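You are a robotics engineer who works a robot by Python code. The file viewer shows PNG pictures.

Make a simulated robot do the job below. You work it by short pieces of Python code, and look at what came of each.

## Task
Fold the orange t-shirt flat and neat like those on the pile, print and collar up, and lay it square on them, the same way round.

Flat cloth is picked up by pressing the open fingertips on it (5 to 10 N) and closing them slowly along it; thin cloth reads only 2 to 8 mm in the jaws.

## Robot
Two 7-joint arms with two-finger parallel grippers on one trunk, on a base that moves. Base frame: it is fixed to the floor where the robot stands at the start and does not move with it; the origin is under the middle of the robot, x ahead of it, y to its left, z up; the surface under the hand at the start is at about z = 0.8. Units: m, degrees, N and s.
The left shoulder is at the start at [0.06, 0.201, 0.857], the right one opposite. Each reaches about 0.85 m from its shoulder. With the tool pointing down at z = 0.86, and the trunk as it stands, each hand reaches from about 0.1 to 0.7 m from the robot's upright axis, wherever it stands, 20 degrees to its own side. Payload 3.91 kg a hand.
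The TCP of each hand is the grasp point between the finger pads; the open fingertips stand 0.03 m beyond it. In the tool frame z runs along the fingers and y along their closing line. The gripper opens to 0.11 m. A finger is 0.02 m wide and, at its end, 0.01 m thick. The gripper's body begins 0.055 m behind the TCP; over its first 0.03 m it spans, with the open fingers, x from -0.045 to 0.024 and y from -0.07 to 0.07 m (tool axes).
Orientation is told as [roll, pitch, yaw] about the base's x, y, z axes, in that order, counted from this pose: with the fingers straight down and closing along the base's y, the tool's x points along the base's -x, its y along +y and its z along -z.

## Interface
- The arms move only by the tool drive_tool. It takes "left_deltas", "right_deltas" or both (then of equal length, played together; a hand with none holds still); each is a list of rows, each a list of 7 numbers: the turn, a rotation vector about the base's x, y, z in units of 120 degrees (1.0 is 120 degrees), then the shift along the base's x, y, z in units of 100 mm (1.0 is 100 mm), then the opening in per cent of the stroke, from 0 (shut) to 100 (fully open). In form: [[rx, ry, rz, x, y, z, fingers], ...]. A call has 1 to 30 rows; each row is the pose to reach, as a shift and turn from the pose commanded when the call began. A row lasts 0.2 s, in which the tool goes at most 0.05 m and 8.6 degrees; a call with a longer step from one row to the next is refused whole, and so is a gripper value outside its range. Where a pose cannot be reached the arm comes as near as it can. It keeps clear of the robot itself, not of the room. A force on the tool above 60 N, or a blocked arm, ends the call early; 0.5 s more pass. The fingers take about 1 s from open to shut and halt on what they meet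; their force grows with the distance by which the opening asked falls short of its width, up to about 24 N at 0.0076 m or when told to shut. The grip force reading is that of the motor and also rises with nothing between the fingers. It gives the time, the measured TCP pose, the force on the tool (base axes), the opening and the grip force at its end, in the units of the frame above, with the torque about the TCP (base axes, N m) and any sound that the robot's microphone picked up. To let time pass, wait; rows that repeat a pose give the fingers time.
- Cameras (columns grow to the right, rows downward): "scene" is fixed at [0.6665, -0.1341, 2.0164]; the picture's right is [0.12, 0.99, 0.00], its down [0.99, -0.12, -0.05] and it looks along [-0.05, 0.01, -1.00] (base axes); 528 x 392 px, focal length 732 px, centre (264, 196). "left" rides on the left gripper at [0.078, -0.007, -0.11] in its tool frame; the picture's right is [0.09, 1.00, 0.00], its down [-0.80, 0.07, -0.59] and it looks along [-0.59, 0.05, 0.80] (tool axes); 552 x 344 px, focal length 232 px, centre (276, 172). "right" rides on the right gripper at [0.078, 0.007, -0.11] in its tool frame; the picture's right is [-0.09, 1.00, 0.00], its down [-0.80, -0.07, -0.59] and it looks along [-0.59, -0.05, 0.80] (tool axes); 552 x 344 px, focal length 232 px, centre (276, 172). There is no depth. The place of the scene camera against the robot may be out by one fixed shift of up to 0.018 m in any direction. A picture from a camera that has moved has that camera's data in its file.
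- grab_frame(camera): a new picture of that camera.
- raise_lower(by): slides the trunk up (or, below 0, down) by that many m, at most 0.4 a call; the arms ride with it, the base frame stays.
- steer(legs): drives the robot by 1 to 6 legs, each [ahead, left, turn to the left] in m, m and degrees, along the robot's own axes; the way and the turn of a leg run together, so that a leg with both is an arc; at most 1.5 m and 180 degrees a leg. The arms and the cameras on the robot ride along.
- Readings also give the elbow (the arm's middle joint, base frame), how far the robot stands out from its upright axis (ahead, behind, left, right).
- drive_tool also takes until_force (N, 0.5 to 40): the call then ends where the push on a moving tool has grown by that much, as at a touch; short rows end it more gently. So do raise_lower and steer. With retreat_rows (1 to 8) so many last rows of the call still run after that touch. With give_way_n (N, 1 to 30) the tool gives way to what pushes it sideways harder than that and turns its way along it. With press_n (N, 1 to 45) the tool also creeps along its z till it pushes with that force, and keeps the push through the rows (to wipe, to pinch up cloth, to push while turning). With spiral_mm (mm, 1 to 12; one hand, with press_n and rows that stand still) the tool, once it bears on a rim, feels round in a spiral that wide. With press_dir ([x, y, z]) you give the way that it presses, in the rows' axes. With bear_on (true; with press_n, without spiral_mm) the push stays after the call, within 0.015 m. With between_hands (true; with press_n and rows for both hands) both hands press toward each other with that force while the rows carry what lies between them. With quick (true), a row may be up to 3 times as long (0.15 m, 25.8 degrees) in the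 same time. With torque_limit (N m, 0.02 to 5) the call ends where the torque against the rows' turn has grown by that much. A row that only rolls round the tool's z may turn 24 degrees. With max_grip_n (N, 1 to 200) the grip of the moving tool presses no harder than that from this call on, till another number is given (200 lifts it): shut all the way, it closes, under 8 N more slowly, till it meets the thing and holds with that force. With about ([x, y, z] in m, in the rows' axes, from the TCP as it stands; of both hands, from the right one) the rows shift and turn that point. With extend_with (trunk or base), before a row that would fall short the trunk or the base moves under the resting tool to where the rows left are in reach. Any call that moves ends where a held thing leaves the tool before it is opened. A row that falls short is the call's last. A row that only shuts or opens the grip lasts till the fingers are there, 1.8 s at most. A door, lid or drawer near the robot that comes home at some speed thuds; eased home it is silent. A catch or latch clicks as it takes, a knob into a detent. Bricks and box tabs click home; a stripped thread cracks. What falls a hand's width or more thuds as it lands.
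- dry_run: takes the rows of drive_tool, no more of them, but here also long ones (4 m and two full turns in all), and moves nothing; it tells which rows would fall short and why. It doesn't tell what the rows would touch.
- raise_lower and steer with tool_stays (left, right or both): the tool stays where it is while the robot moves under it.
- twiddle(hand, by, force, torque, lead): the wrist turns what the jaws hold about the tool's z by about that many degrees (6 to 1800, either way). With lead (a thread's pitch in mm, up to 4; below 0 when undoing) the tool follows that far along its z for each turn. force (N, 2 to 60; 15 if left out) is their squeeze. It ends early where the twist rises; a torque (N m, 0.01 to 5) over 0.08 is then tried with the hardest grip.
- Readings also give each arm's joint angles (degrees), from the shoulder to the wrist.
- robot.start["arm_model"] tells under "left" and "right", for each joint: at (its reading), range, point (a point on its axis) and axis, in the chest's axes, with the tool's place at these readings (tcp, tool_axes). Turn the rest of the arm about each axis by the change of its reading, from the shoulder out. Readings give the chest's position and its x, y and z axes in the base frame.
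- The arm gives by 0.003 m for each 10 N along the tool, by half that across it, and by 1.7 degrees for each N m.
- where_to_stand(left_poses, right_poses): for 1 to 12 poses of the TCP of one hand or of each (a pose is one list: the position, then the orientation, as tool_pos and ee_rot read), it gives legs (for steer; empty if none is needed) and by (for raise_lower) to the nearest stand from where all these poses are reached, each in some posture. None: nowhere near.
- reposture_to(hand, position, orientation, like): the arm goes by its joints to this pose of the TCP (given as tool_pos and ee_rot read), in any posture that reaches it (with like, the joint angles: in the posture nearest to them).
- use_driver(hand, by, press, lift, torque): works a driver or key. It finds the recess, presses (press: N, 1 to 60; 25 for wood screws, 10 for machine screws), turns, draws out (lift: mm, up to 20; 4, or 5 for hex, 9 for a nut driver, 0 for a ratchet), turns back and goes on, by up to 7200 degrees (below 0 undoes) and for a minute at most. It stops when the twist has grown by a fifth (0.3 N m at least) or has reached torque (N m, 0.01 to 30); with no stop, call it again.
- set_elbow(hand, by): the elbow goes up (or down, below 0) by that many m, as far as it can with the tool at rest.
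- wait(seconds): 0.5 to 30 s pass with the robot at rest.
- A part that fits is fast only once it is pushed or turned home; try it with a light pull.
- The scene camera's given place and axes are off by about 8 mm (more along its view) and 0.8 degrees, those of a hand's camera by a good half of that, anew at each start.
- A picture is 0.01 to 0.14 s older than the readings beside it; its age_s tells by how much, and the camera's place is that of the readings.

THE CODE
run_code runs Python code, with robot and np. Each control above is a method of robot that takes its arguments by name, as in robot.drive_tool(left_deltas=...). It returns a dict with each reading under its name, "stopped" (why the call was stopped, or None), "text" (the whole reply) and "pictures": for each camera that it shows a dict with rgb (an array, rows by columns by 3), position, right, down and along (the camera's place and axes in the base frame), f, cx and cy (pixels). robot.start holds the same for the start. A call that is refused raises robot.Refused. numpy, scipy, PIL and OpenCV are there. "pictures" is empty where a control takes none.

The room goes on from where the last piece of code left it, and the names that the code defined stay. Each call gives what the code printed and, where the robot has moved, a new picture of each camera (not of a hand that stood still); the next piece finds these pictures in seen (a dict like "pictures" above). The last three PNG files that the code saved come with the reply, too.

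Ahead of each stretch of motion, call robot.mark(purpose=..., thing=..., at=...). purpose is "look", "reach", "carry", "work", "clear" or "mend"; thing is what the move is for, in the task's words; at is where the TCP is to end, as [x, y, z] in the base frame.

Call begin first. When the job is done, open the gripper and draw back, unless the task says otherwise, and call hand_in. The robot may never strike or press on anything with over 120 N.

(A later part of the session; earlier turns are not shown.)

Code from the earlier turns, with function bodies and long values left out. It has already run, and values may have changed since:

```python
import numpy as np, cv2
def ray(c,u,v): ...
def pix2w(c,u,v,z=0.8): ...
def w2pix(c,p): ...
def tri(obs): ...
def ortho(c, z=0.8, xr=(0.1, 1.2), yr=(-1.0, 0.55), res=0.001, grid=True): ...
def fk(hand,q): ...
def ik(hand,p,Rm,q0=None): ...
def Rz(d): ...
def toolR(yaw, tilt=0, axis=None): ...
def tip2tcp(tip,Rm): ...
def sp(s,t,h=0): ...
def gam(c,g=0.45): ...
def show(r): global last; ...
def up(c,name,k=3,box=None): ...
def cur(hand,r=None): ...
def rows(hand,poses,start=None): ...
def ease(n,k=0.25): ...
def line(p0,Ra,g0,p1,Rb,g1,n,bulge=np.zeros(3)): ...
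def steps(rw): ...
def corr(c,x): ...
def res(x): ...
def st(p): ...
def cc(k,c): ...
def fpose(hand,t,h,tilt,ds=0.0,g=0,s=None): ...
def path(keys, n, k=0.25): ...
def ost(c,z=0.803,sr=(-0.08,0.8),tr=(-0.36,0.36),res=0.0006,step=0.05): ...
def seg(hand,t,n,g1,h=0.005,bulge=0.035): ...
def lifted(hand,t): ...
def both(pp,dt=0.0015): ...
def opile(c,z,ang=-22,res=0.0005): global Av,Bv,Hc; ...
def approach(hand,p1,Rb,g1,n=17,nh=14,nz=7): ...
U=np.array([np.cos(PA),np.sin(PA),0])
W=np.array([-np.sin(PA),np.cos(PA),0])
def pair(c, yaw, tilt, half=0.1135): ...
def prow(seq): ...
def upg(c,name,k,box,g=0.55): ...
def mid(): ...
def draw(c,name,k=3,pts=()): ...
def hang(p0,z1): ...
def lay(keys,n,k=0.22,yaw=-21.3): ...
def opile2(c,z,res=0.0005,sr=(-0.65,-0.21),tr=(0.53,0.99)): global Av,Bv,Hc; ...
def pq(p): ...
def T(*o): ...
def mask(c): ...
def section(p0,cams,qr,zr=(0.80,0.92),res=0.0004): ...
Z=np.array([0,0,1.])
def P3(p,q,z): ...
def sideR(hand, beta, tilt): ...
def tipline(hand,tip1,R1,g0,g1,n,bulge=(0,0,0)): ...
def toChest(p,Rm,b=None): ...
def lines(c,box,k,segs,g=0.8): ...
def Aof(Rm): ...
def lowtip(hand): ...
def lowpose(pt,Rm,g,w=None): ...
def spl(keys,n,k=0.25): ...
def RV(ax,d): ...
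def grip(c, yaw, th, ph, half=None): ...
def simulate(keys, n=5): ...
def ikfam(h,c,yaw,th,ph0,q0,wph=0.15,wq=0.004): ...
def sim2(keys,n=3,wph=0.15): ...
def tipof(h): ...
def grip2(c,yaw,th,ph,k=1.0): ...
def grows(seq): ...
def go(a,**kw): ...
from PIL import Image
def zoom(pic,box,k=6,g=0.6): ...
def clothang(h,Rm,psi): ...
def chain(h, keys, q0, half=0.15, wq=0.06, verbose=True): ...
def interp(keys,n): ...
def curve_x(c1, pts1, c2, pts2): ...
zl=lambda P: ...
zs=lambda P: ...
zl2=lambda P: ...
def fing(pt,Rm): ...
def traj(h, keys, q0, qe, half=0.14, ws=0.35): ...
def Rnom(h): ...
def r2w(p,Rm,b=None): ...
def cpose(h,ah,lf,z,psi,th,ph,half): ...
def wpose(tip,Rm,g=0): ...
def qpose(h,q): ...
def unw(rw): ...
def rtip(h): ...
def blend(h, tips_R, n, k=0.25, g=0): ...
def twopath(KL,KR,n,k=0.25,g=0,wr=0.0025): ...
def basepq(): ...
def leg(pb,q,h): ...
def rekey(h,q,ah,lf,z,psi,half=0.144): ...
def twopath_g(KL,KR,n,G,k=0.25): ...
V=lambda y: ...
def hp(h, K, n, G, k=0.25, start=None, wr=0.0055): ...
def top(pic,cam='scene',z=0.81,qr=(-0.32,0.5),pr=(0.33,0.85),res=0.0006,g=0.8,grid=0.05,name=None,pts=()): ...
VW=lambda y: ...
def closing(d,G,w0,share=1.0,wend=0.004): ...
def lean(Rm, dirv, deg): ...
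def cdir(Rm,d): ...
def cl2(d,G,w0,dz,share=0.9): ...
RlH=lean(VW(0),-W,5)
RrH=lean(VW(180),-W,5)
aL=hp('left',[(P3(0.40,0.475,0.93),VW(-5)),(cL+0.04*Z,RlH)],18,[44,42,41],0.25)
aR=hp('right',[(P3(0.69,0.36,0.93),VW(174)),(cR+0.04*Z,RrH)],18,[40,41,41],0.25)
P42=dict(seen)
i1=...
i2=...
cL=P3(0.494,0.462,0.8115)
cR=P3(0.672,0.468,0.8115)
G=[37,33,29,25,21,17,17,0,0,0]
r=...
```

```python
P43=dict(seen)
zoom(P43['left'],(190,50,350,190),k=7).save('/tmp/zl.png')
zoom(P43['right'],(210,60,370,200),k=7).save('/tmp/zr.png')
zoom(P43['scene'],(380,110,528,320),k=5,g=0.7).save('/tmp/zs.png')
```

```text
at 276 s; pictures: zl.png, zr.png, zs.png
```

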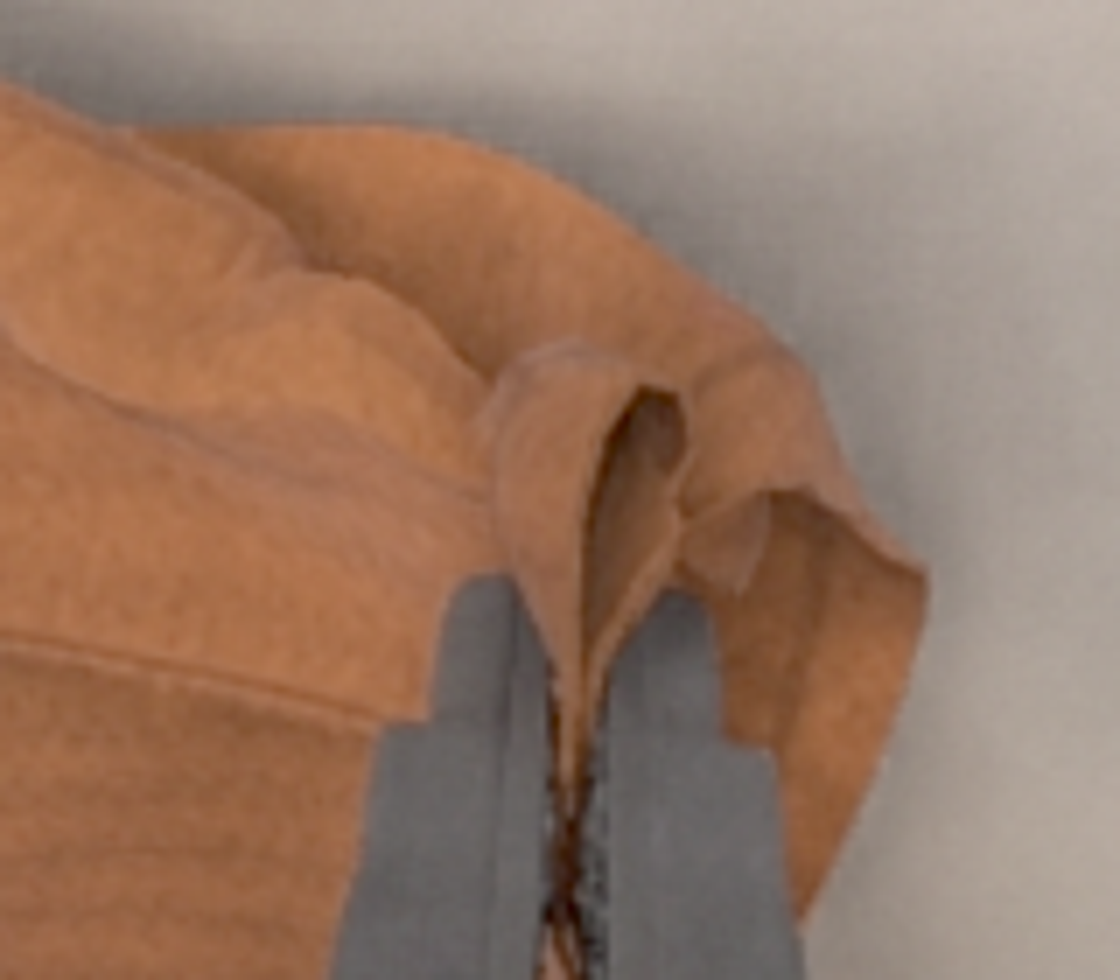

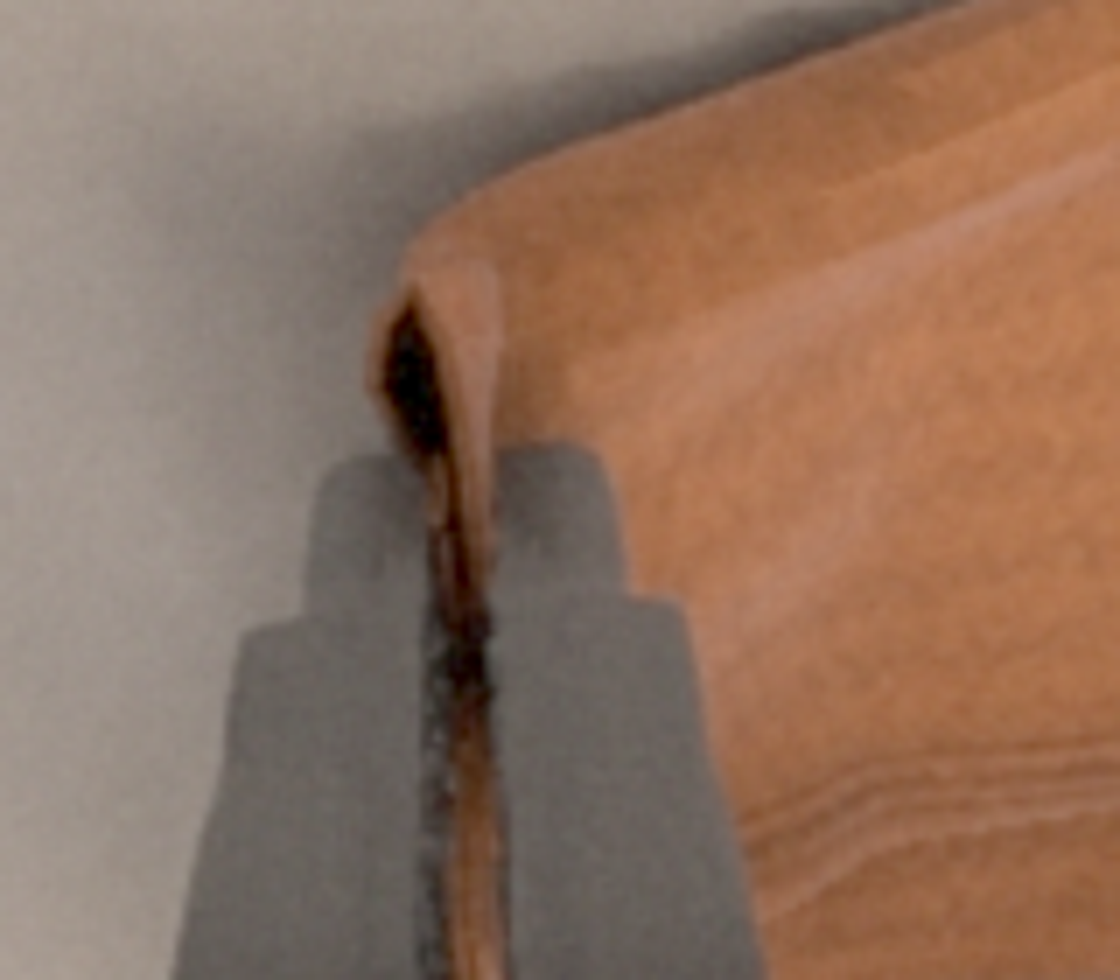

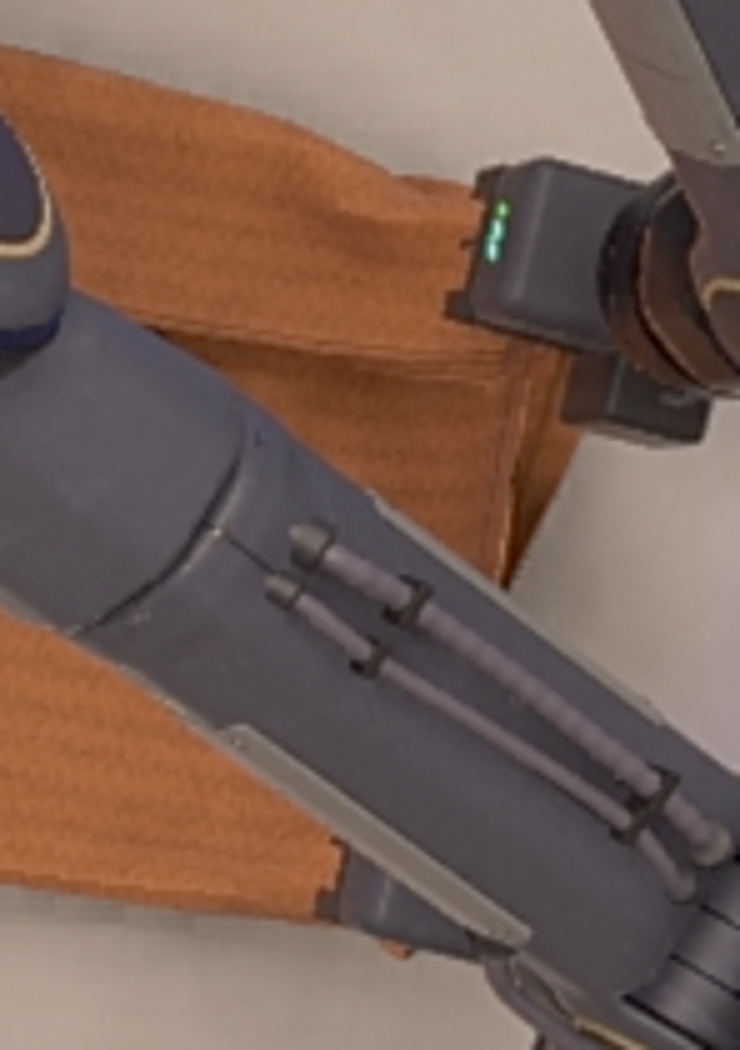

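```python
RlH2=lean(VW(0),-W,11)
tL=P3(0.494,0.449,0.812);tR=P3(0.673,0.455,0.812)
aL=hp('left',[(tL,RlH)],7,0,0.3);aR=hp('right',[(tR,RrH)],7,0,0.3)
for g in(12,24,36,46):
    aL.append((tip2tcp(tL+W*(g*0.0011-0.004)/2+0.0001*g*Z,RlH),RlH,g))
s=(aL[-1][0]+0.03*RlH[:,2],RlH)
aL+=hp('left',[(P3(0.49,0.474,0.842),RlH2)],5,46,0.3,start=s)
aR+=[aR[-1]]*(len(aL)-len(aR))
robot.mark(purpose='mend',thing='orange t-shirt: near hem corner, all layers',at=[float(x) for x in aL[-1][0]])
r=go(dict(left_deltas=rows('left',aL),right_deltas=rows('right',aR)))
```

```text
((np.float64(0.008), np.float64(1.53)), (np.float64(0.0075), np.float64(0.06))) every row is in reach
stopped: None t 279.3
left [0.6311, 0.267, 0.8715] [-10.7, -0.2, -21.0] F [0.5, -0.1, 0.2] w 0.0509 g 0.0 q [-35.4, 85.9, -50.8, 52.9, 45.0, 69.8, -55.3]
right [0.7939, 0.1802, 0.8416] [5.4, 0.2, 158.5] F [0.0, 0.2, 0.2] w 0.0041 g 24.0 q [3.0, 85.4, 16.9, 29.3, -42.0, 74.9, -110.6]
base [0.1383, -0.0473, 33.6] chest [0.145, -0.0454, 1.1345]
at 279 s; pictures: scene, right, left
```

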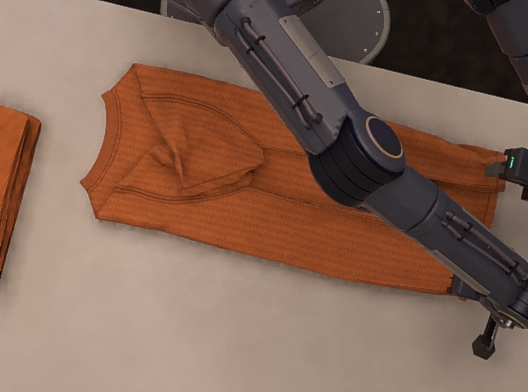

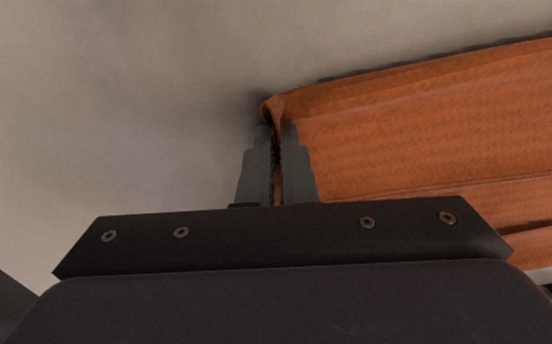

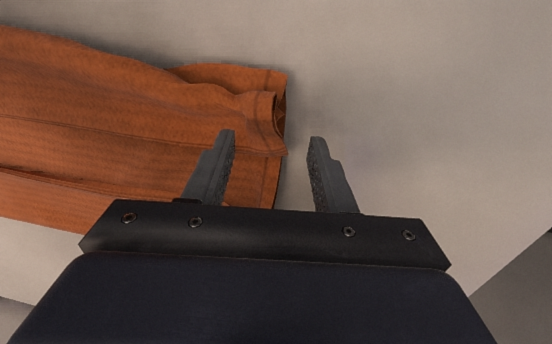

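```python
P44=dict(seen)
zoom(P44['left'],(150,45,350,200),k=6).save('/tmp/zl.png')
top(P44['left'],'left',z=0.805,qr=(0.36,0.52),pr=(0.40,0.58),res=0.00025,grid=0.02,name='/tmp/t.png');
```

```text
at 279 s; pictures: zl.png, t.png
```

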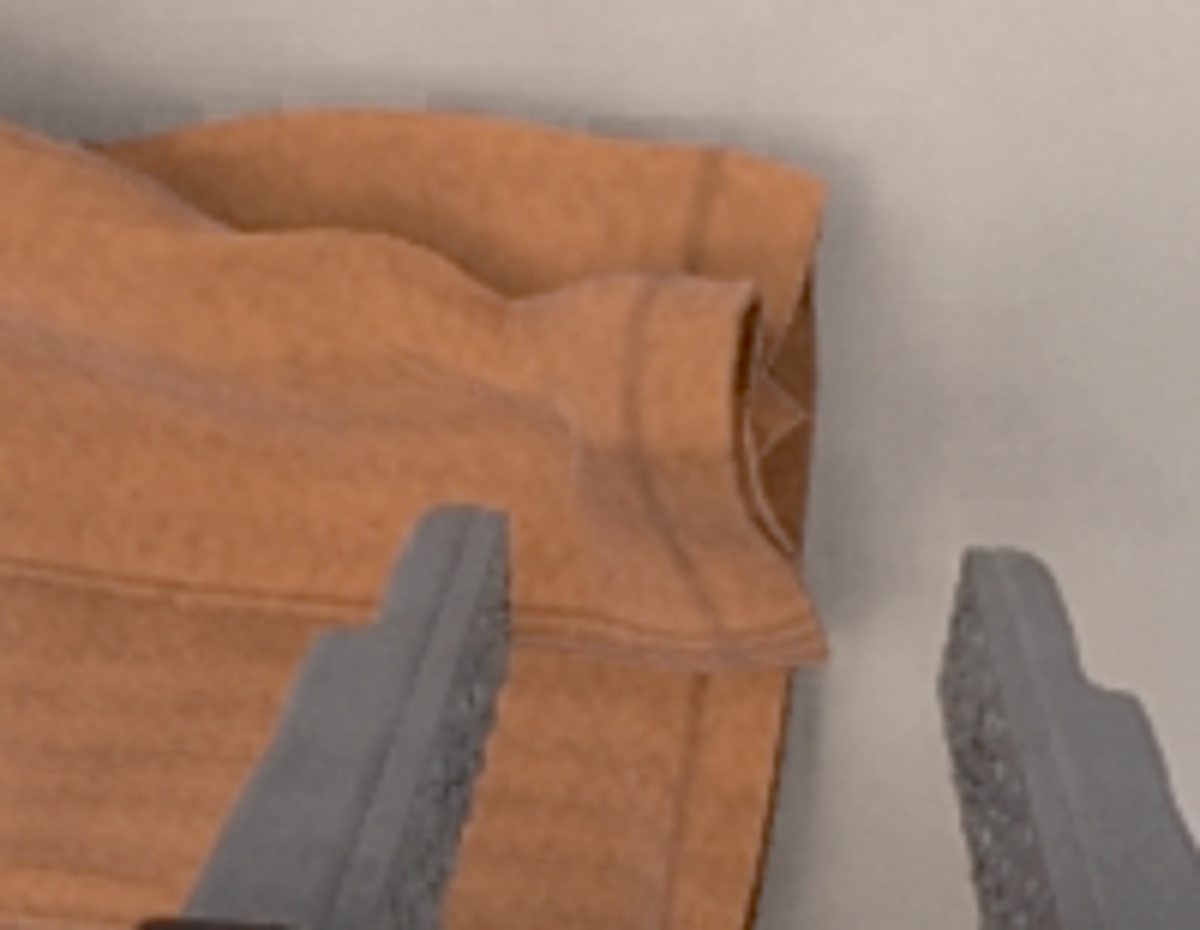

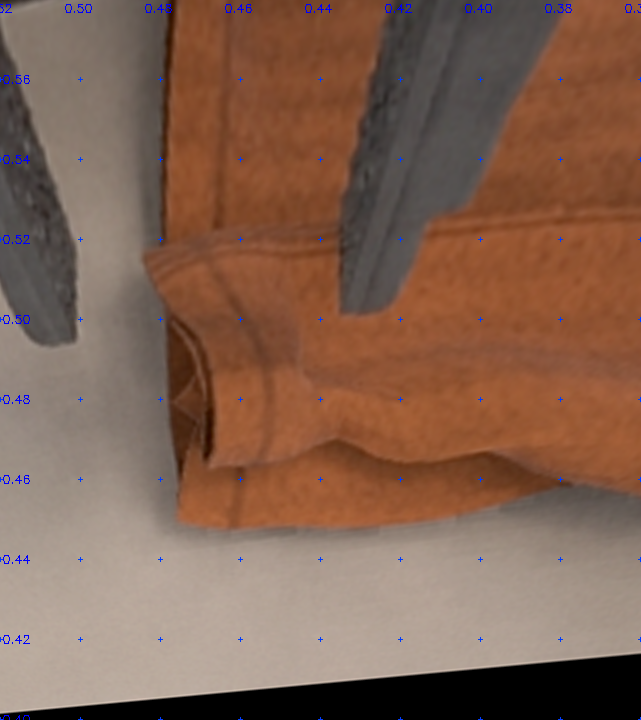

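```python
RlH3=lean(VW(0),-W,2);cL=P3(0.502,0.451,0.8125)
aL=hp('left',[(cL+0.012*Z,RlH3),(cL,RlH3)],6,[46,38,38],0.3)
robot.mark(purpose='mend',thing='orange t-shirt: near hem corner, all layers',at=[float(x) for x in aL[-1][0]])
r=robot.drive_tool(left_deltas=rows('left',aL));show(r)
G=[34,30,26,22,18,18,0,0,0]
r=robot.drive_tool(left_deltas=[[0,0,0,0,0,0,38]]*6+closing(-W,G,0.042,0.5,0.006),press_n=7);show(r)
robot.mark(purpose='work',thing='orange t-shirt: fold the hem up to the shoulders',at=[float(x) for x in P3(0.677,-0.155,0.86)])
r=go(dict(left_deltas=rows('left',hp('left',[(P3(0.501,0.428,0.86),VW(0))],6,0,0.3)),right_deltas=rows('right',hp('right',[(P3(0.674,0.44,0.86),VW(180))],6,0,0.3))))
```

```text
stopped: None t 281.0
left [0.6328, 0.2368, 0.8423] [-2.3, 0.1, -21.4] F [0.3, 0.0, 0.4] w 0.042 g 0.1 q [-43.1, 89.8, -52.7, 58.9, 46.4, 59.3, -52.8]
right [0.794, 0.18, 0.8416] [5.4, 0.2, 158.5] F [0.1, 0.3, 0.2] w 0.0041 g 23.9 q [3.0, 85.6, 16.9, 29.1, -42.0, 74.8, -110.7]
base [0.1383, -0.0473, 33.6] chest [0.145, -0.0458, 1.1359]
stopped: None t 284.3
left [0.6304, 0.2281, 0.8363] [-2.0, -0.1, -21.7] F [1.4, 1.0, 6.3] w 0.007 g 13.4 q [-44.1, 90.1, -51.8, 60.2, 46.4, 57.7, -52.7]
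right [0.7938, 0.1799, 0.8416] [5.4, 0.2, 158.5] F [-0.1, 0.2, 0.0] w 0.0041 g 23.6 q [3.0, 85.7, 16.9, 29.0, -42.0, 74.9, -110.7]
base [0.1383, -0.0473, 33.6] chest [0.1447, -0.0459, 1.1359]
((np.float64(0.012), np.float64(0.43)), (np.float64(0.0111), np.float64(1.16))) every row is in reach
stopped: None t 286.1
left [0.6218, 0.214, 0.8867] [-0.1, 0.3, -21.5] F [0.5, -0.1, 0.0] w 0.0065 g 11.9 q [-49.9, 84.2, -53.0, 66.5, 43.8, 58.7, -51.0]
right [0.7877, 0.1622, 0.8903] [0.2, -0.1, 158.4] F [-0.4, 0.2, -0.1] w 0.0041 g 23.5 q [6.3, 72.3, 18.0, 48.0, -41.2, 66.9, -106.7]
base [0.1383, -0.0473, 33.6] chest [0.145, -0.0461, 1.1359]
at 286 s; pictures: scene, right, left
```

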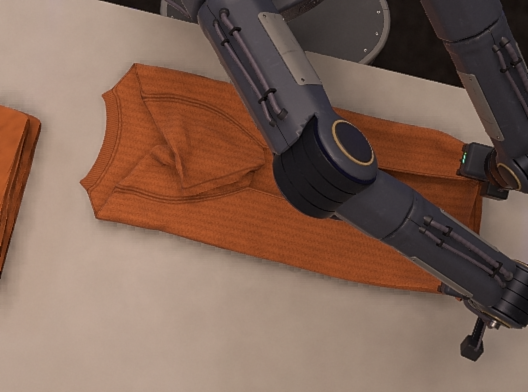

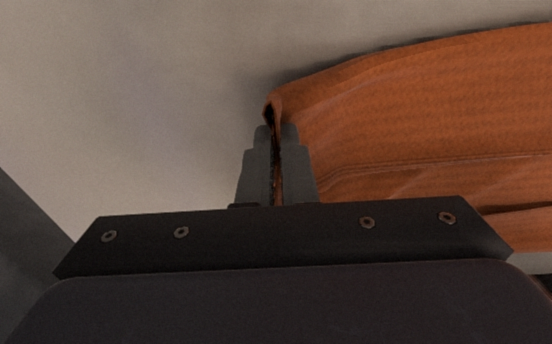

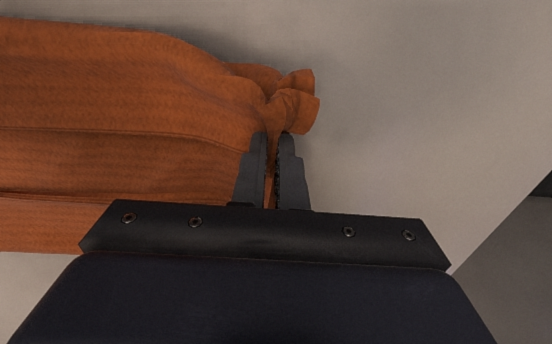

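```python
def Lh(p,q,z,l): return (P3(p,q,z),lean(VW(0),W,l))
def Rh(p,q,z,l): return (P3(p,q,z),lean(VW(180),W,l))
aL=hp('left',[Lh(0.504,0.405,0.93,3),Lh(0.512,0.355,1.015,12)],12,0,0.3);aR=hp('right',[Rh(0.677,0.414,0.932,3),Rh(0.685,0.358,1.018,12)],12,0,0.3)
print(robot.dry_run(left_deltas=rows('left',[aL[-1]]+hp('left',[Lh(0.515,0.262,0.83,35)],4,0,start=Lh(0.512,0.355,1.015,12))),right_deltas=rows('right',[aR[-1]]+hp('right',[Rh(0.688,0.254,0.83,35)],4,0,start=Rh(0.685,0.358,1.018,12))))['text'])
r=go(dict(left_deltas=rows('left',aL),right_deltas=rows('right',aR)))
if r and r['stopped'] is None:
    r=robot.steer(legs=[leg(0.146,-0.395,55)]);show(r);print(basepq(),pq(tipof('left')),pq(tipof('right')))
```

```text
every row is in reach
((np.float64(0.0211), np.float64(1.91)), (np.float64(0.0214), np.float64(1.87))) every row is in reach
stopped: None t 289.1
left [0.6052, 0.1368, 1.0442] [11.9, 0.0, -21.5] F [0.2, -0.2, -0.5] w 0.0062 g 12.4 q [-72.5, 73.9, -64.1, 73.6, 35.8, 66.7, -38.9]
right [0.7671, 0.0764, 1.0466] [-12.2, 0.2, 158.4] F [-0.3, 0.1, -0.3] w 0.0041 g 24.3 q [18.3, 41.1, 26.5, 77.2, -35.8, 59.2, -108.8]
base [0.1383, -0.0473, 33.6] chest [0.1446, -0.0469, 1.1349]
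stopped: None t 291.6
left [0.455, -0.2418, 1.0445] [11.9, 0.0, -21.7] F [0.4, -0.5, -0.2] w 0.0062 g 11.9 q [-72.3, 73.8, -64.0, 73.6, 35.8, 66.6, -39.0]
right [0.6167, -0.303, 1.0469] [-12.5, 0.0, 158.2] F [0.0, -0.2, 0.1] w 0.0041 g 24.0 q [18.4, 41.2, 26.6, 77.1, -35.6, 59.1, -108.9]
base [-0.008, -0.422, 33.4] chest [-0.0062, -0.4256, 1.1349]
(np.float64(0.14722017713379726), np.float64(-0.3955682235022087), 54.9) [ 0.512  -0.052   1.0151] [ 0.6849 -0.0494  1.0176]
at 292 s; pictures: scene, right, left
```

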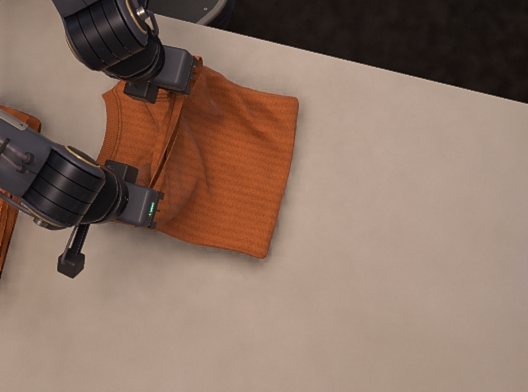

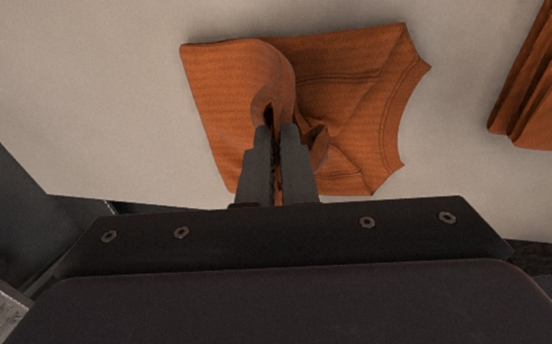

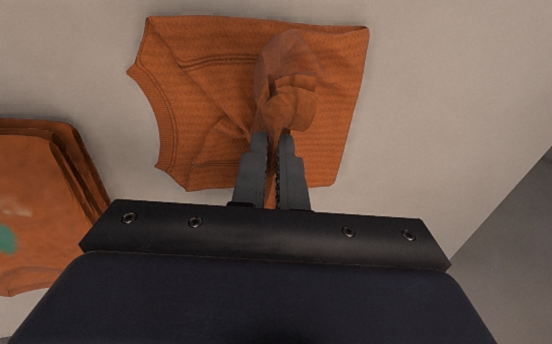

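```python
P45=dict(seen)
top(P45['scene'],qr=(-0.3,0.25),pr=(0.38,0.8),res=0.0005,name='/tmp/t.png')
top(P45['right'],'right',z=0.808,qr=(-0.3,0.25),pr=(0.38,0.8),res=0.0005,name='/tmp/t2.png');
```

```text
at 292 s; pictures: t.png, t2.png
```

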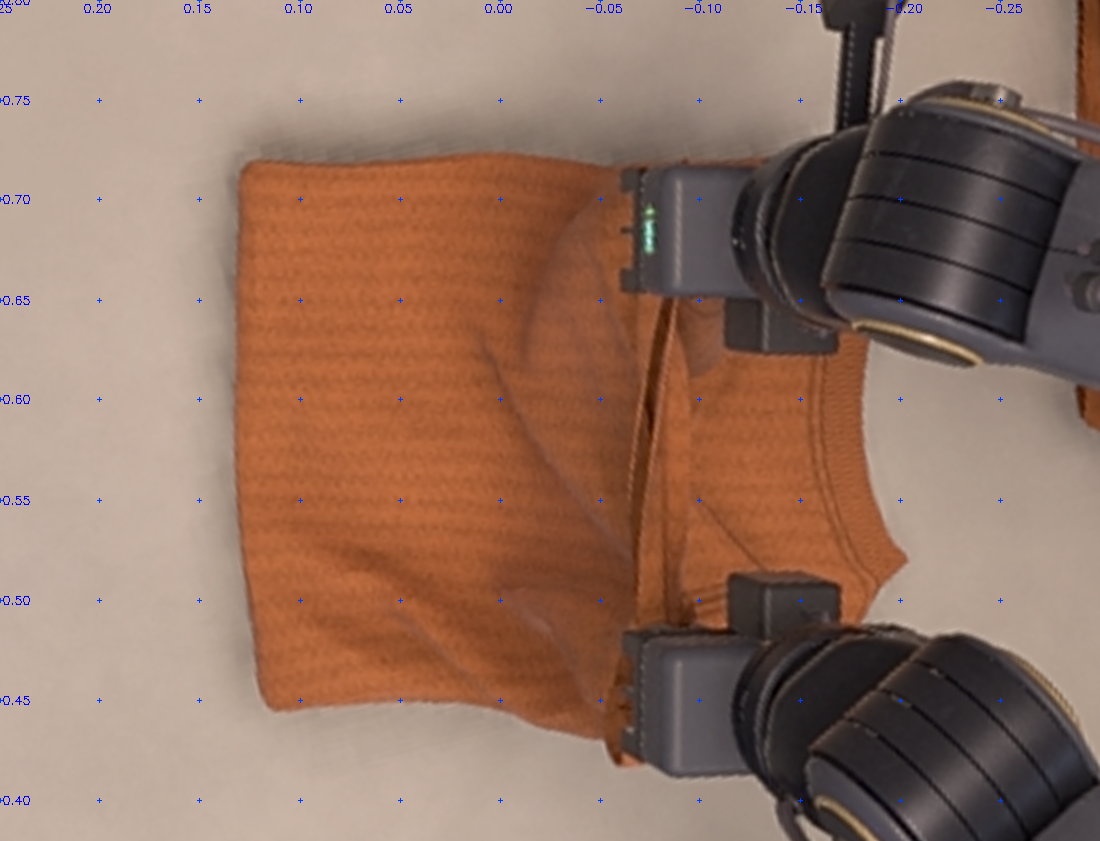

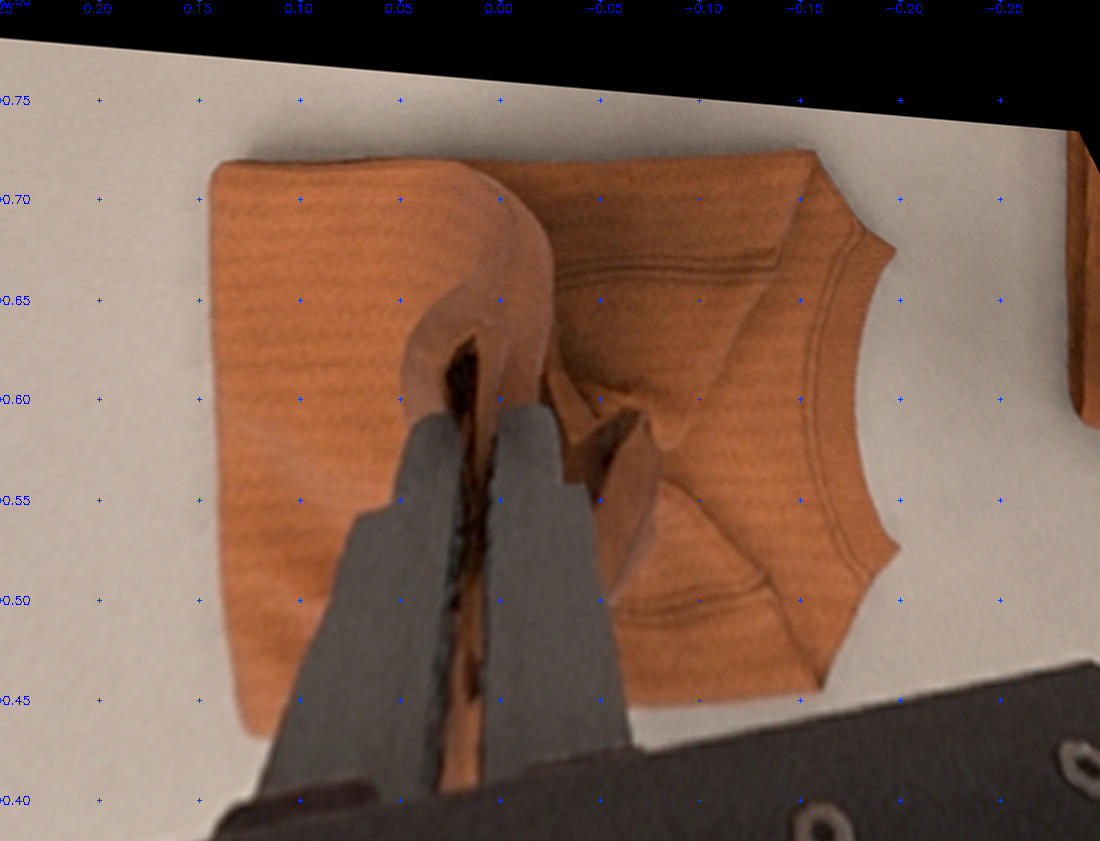

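```python
aL=hp('left',[Lh(0.512,0.065,1.085,22),Lh(0.512,0.185,1.072,32)],14,0,0.3);aR=hp('right',[Rh(0.685,0.06,1.09,22),Rh(0.685,0.18,1.08,32)],14,0,0.3)
robot.mark(purpose='mend',thing='orange t-shirt: set the half fold',at=[float(x) for x in aR[-1][0]])
r=go(dict(left_deltas=rows('left',aL),right_deltas=rows('right',aR)))
```

```text
((np.float64(0.0253), np.float64(2.07)), (np.float64(0.0249), np.float64(2.02))) every row is in reach
stopped: None t 295.3
left [0.5386, -0.0288, 1.0972] [31.8, 0.1, -21.6] F [0.1, -0.3, -0.4] w 0.006 g 11.8 q [-50.2, 77.2, -73.0, 50.5, 27.3, 62.6, -44.9]
right [0.6978, -0.0971, 1.1052] [-31.8, 0.0, 158.3] F [-0.3, -0.1, -0.3] w 0.0041 g 24.0 q [-0.9, 67.9, 29.9, 24.6, -34.1, 65.5, -115.3]
base [-0.008, -0.422, 33.4] chest [-0.0052, -0.4221, 1.1342]
at 295 s; pictures: scene, right, left
```

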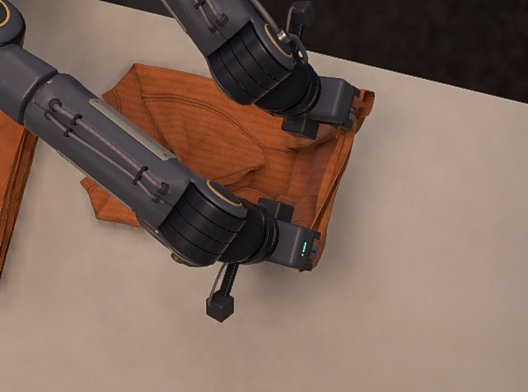

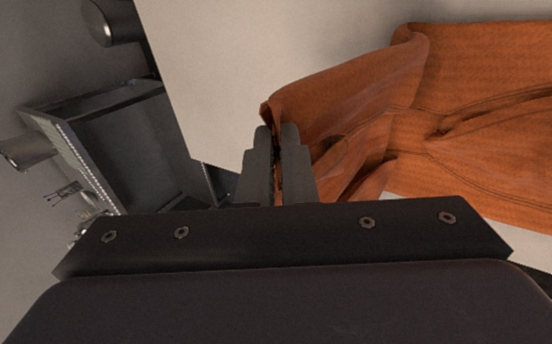

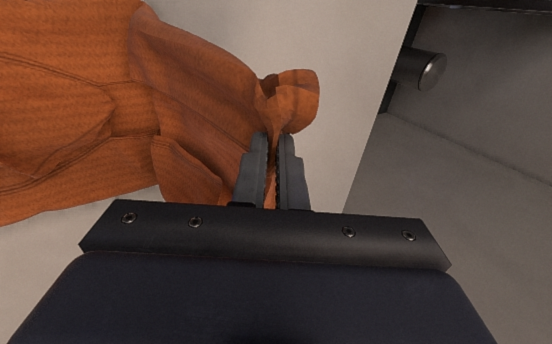

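```python
P46=dict(seen)
i1=top(P46['right'],'right',z=0.805,qr=(-0.1,0.3),pr=(0.38,0.8),res=0.0007)
i2=top(P46['left'],'left',z=0.805,qr=(-0.1,0.3),pr=(0.38,0.8),res=0.0007)
Image.fromarray(np.hstack([i1,i2])).save('/tmp/t.png')
zoom(P46['right'],(250,0,552,230),k=4).save('/tmp/zr.png')
zoom(P46['left'],(40,0,342,230),k=4).save('/tmp/zl.png')
```

```text
at 295 s; pictures: t.png, zr.png, zl.png
```

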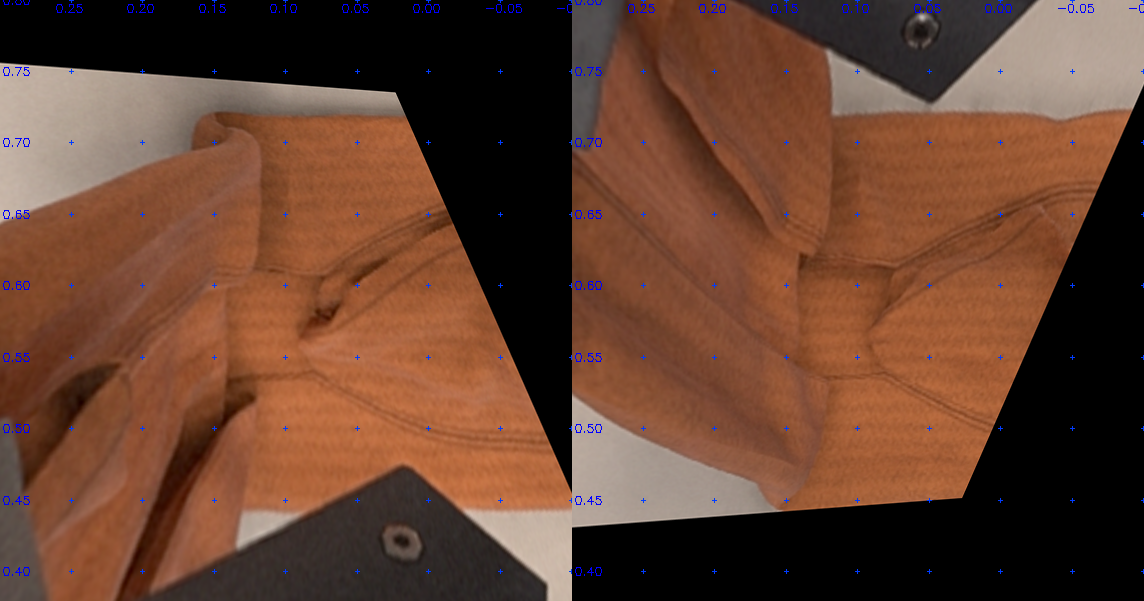

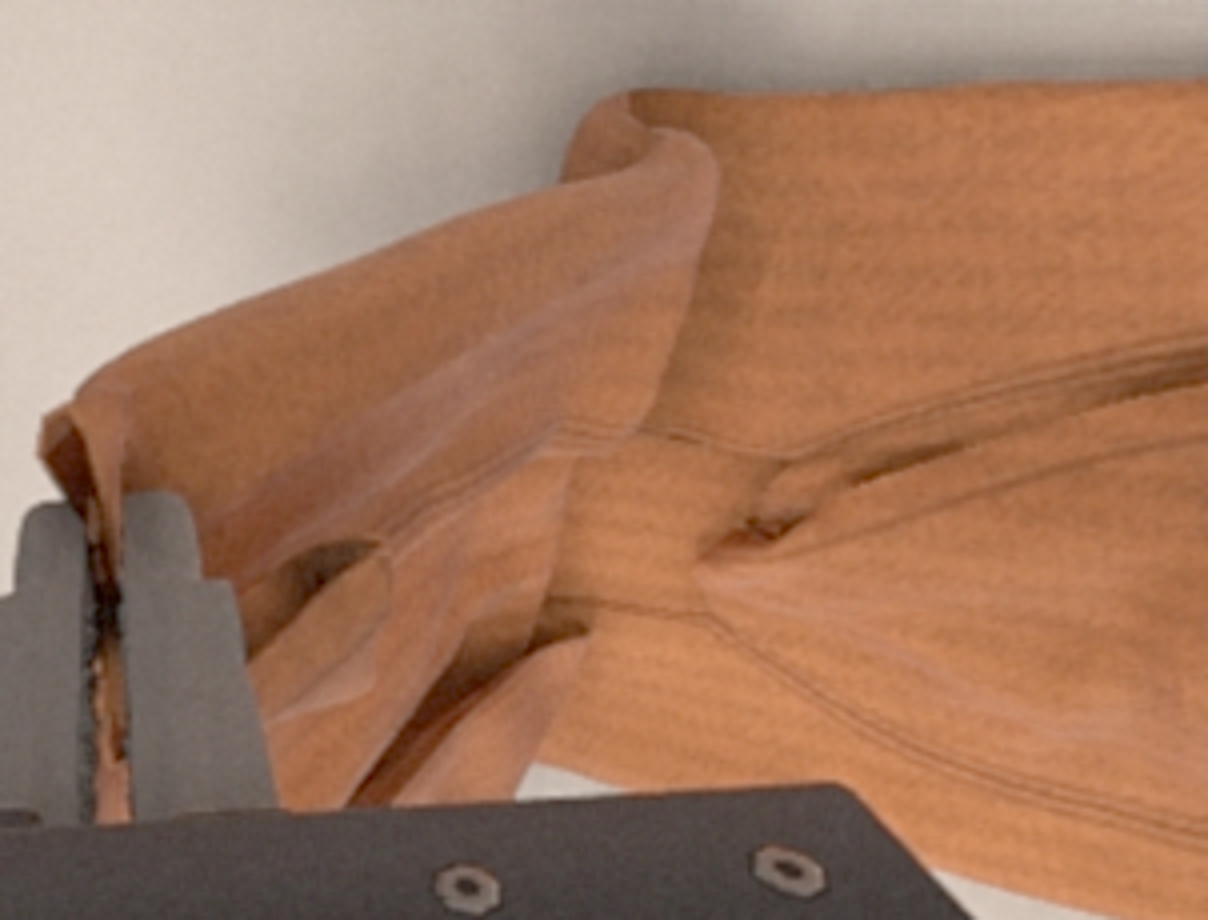

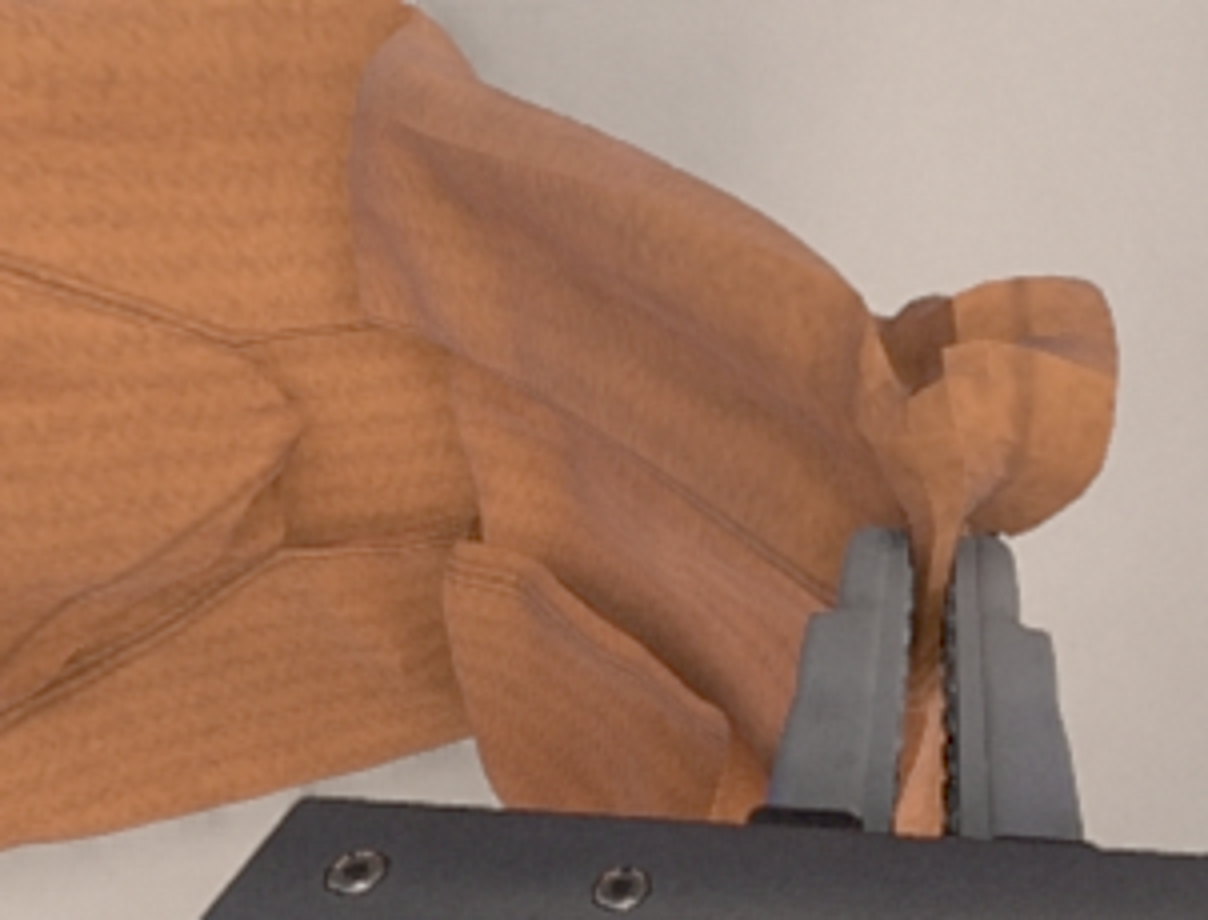

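```python
K=[(0.11,1.08,30),(0.05,1.055,28),(0.0,1.012,28),(-0.05,0.962,30),(-0.10,0.895,33),(-0.14,0.832,36)]
aL=hp('left',[Lh(0.514,q+0.008,z-0.003*(z>0.84),l) for q,z,l in K],22,0,0.25);aR=hp('right',[Rh(0.687,q,z,l) for q,z,l in K],22,0,0.25)
robot.mark(purpose='work',thing='orange t-shirt: fold the hem up to the shoulders',at=[float(x) for x in aR[-1][0]])
r=go(dict(left_deltas=rows('left',aL),right_deltas=rows('right',aR)))
```

```text
((np.float64(0.026), np.float64(0.97)), (np.float64(0.0263), np.float64(0.99))) every row is in reach
stopped: None t 301.4
left [0.4227, -0.3283, 0.8558] [36.2, 0.0, -21.5] F [0.2, 0.0, -0.1] w 0.0062 g 11.8 q [-80.7, 92.1, -38.7, 77.2, -3.1, 41.9, 13.4]
right [0.5811, -0.3989, 0.8568] [-35.9, -0.1, 158.6] F [0.0, 0.4, 0.0] w 0.0041 g 24.0 q [52.0, 52.3, 30.1, 103.8, -40.3, 7.1, -128.6]
base [-0.008, -0.422, 33.4] chest [-0.0058, -0.4241, 1.135]
at 301 s; pictures: scene, right, left
```

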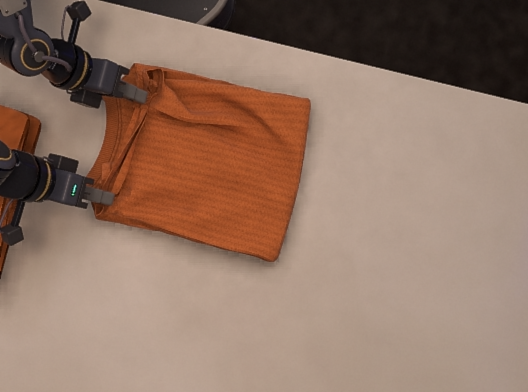

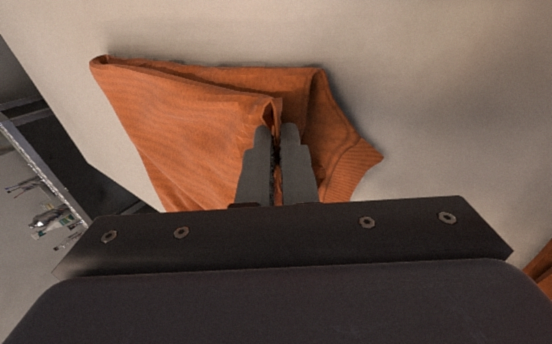

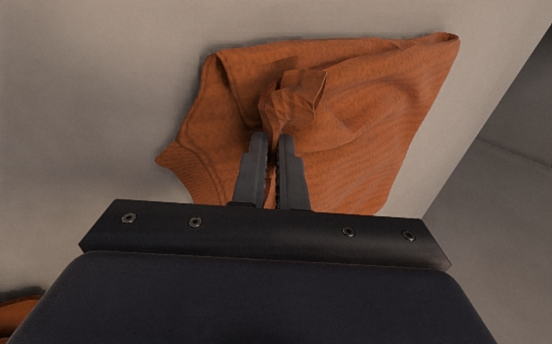

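```python
P47=dict(seen)
top(P47['scene'],z=0.815,qr=(-0.3,0.25),pr=(0.38,0.8),res=0.0005,name='/tmp/t.png')
zoom(P47['left'],(140,20,470,215),k=4).save('/tmp/zl.png')
zoom(P47['right'],(80,40,410,215),k=4).save('/tmp/zr.png')
```

```text
at 301 s; pictures: t.png, zl.png, zr.png
```

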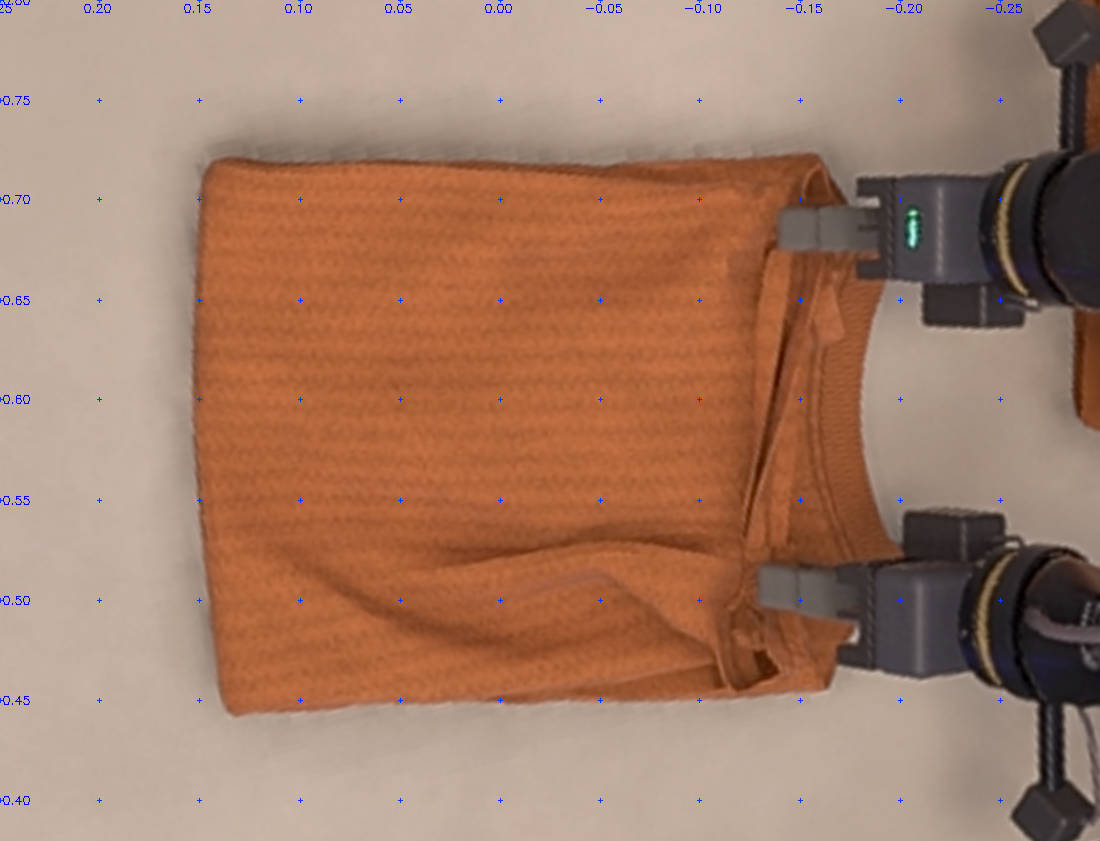

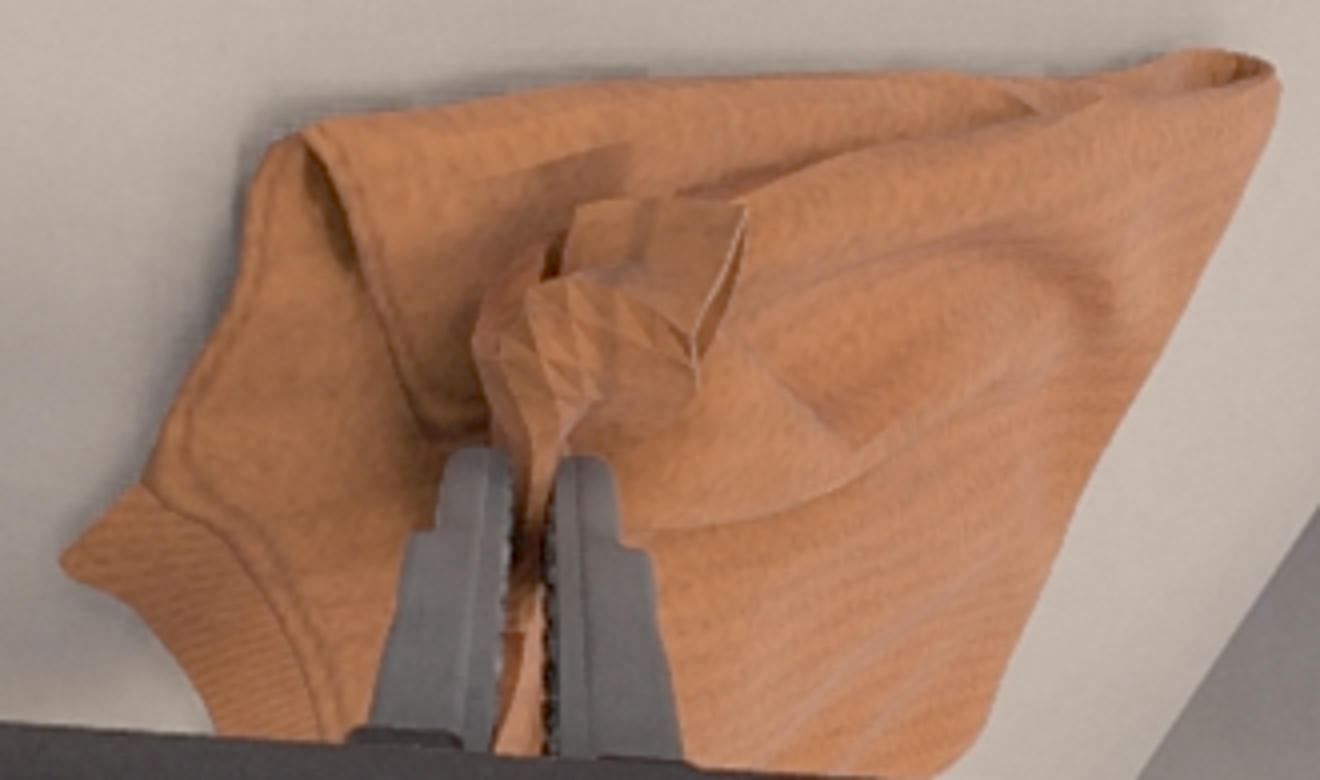

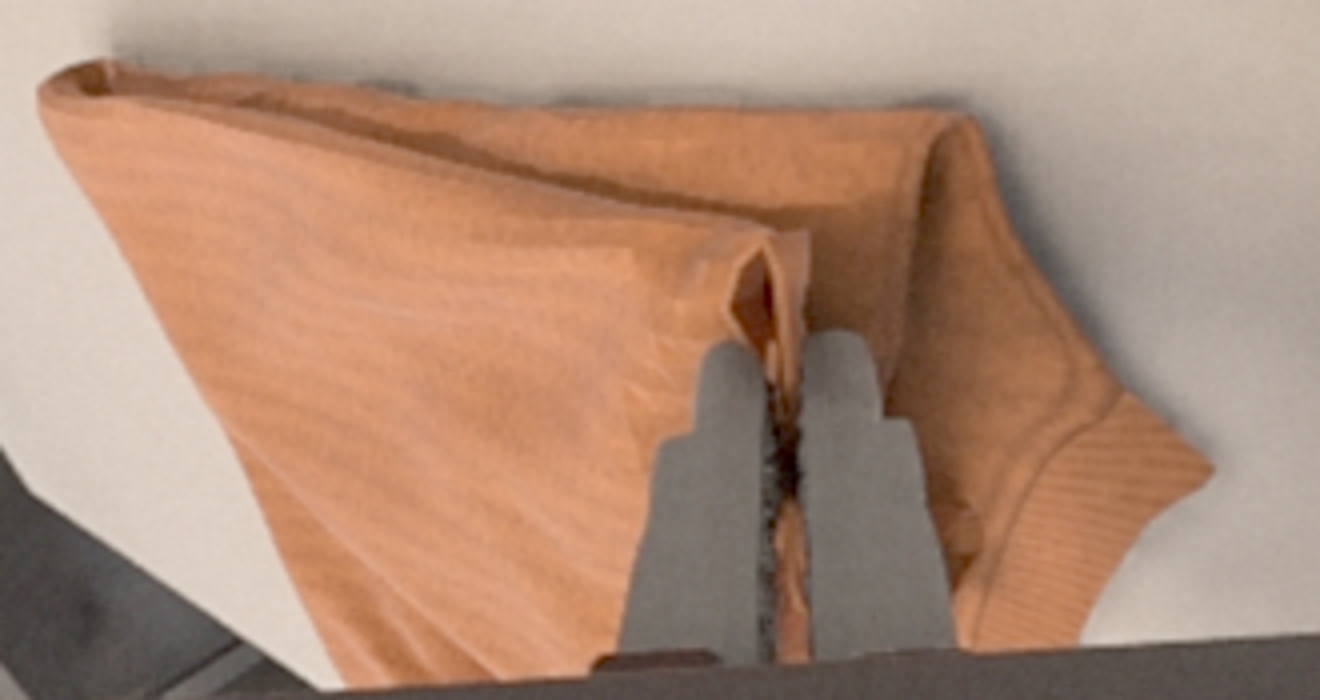

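```python
a={}
for h,F,p,q in(('left',Lh,0.524,-0.134),('right',Rh,0.698,-0.141)):
    A_=hp(h,[F(p,q,0.831,34)],4,0,0.3)
    for g,dq,z,l in((14,-0.003,0.831,32),(26,-0.008,0.832,29),(26,-0.014,0.832,26)):
        t_,Rm=F(p,q+dq,z,l);A_.append((tip2tcp(t_,Rm),Rm,g))
    A_+=hp(h,[F(p,q-0.05,0.831,20),F(p,q-0.062,0.85,15),F(p+(-0.03 if h=='left' else 0.01),q-0.04,0.915,8)],13,[26,26,30,45],0.25,start=F(p,q-0.014,0.832,26))
    a[h+'_deltas']=rows(h,A_)
robot.mark(purpose='clear',thing='orange t-shirt: hem',at=[float(x) for x in A_[-1][0]])
r=go(a)
```

```text
((np.float64(0.016), np.float64(3.0)), (np.float64(0.0151), np.float64(3.0))) every row is in reach
stopped: None t 306.5
left [0.3948, -0.3467, 0.9456] [8.1, 0.1, -21.6] F [0.1, -0.1, 0.1] w 0.0502 g 0.0 q [-66.8, 66.3, -24.7, 86.0, 3.4, 46.3, -5.6]
right [0.5911, -0.4318, 0.9444] [-8.1, 0.1, 158.7] F [0.1, 0.2, 0.0] w 0.0502 g 0.0 q [32.3, 37.8, 19.8, 95.6, -37.6, 42.9, -117.4]
base [-0.008, -0.422, 33.4] chest [-0.0058, -0.4236, 1.1347]
at 307 s; pictures: scene, right, left
```

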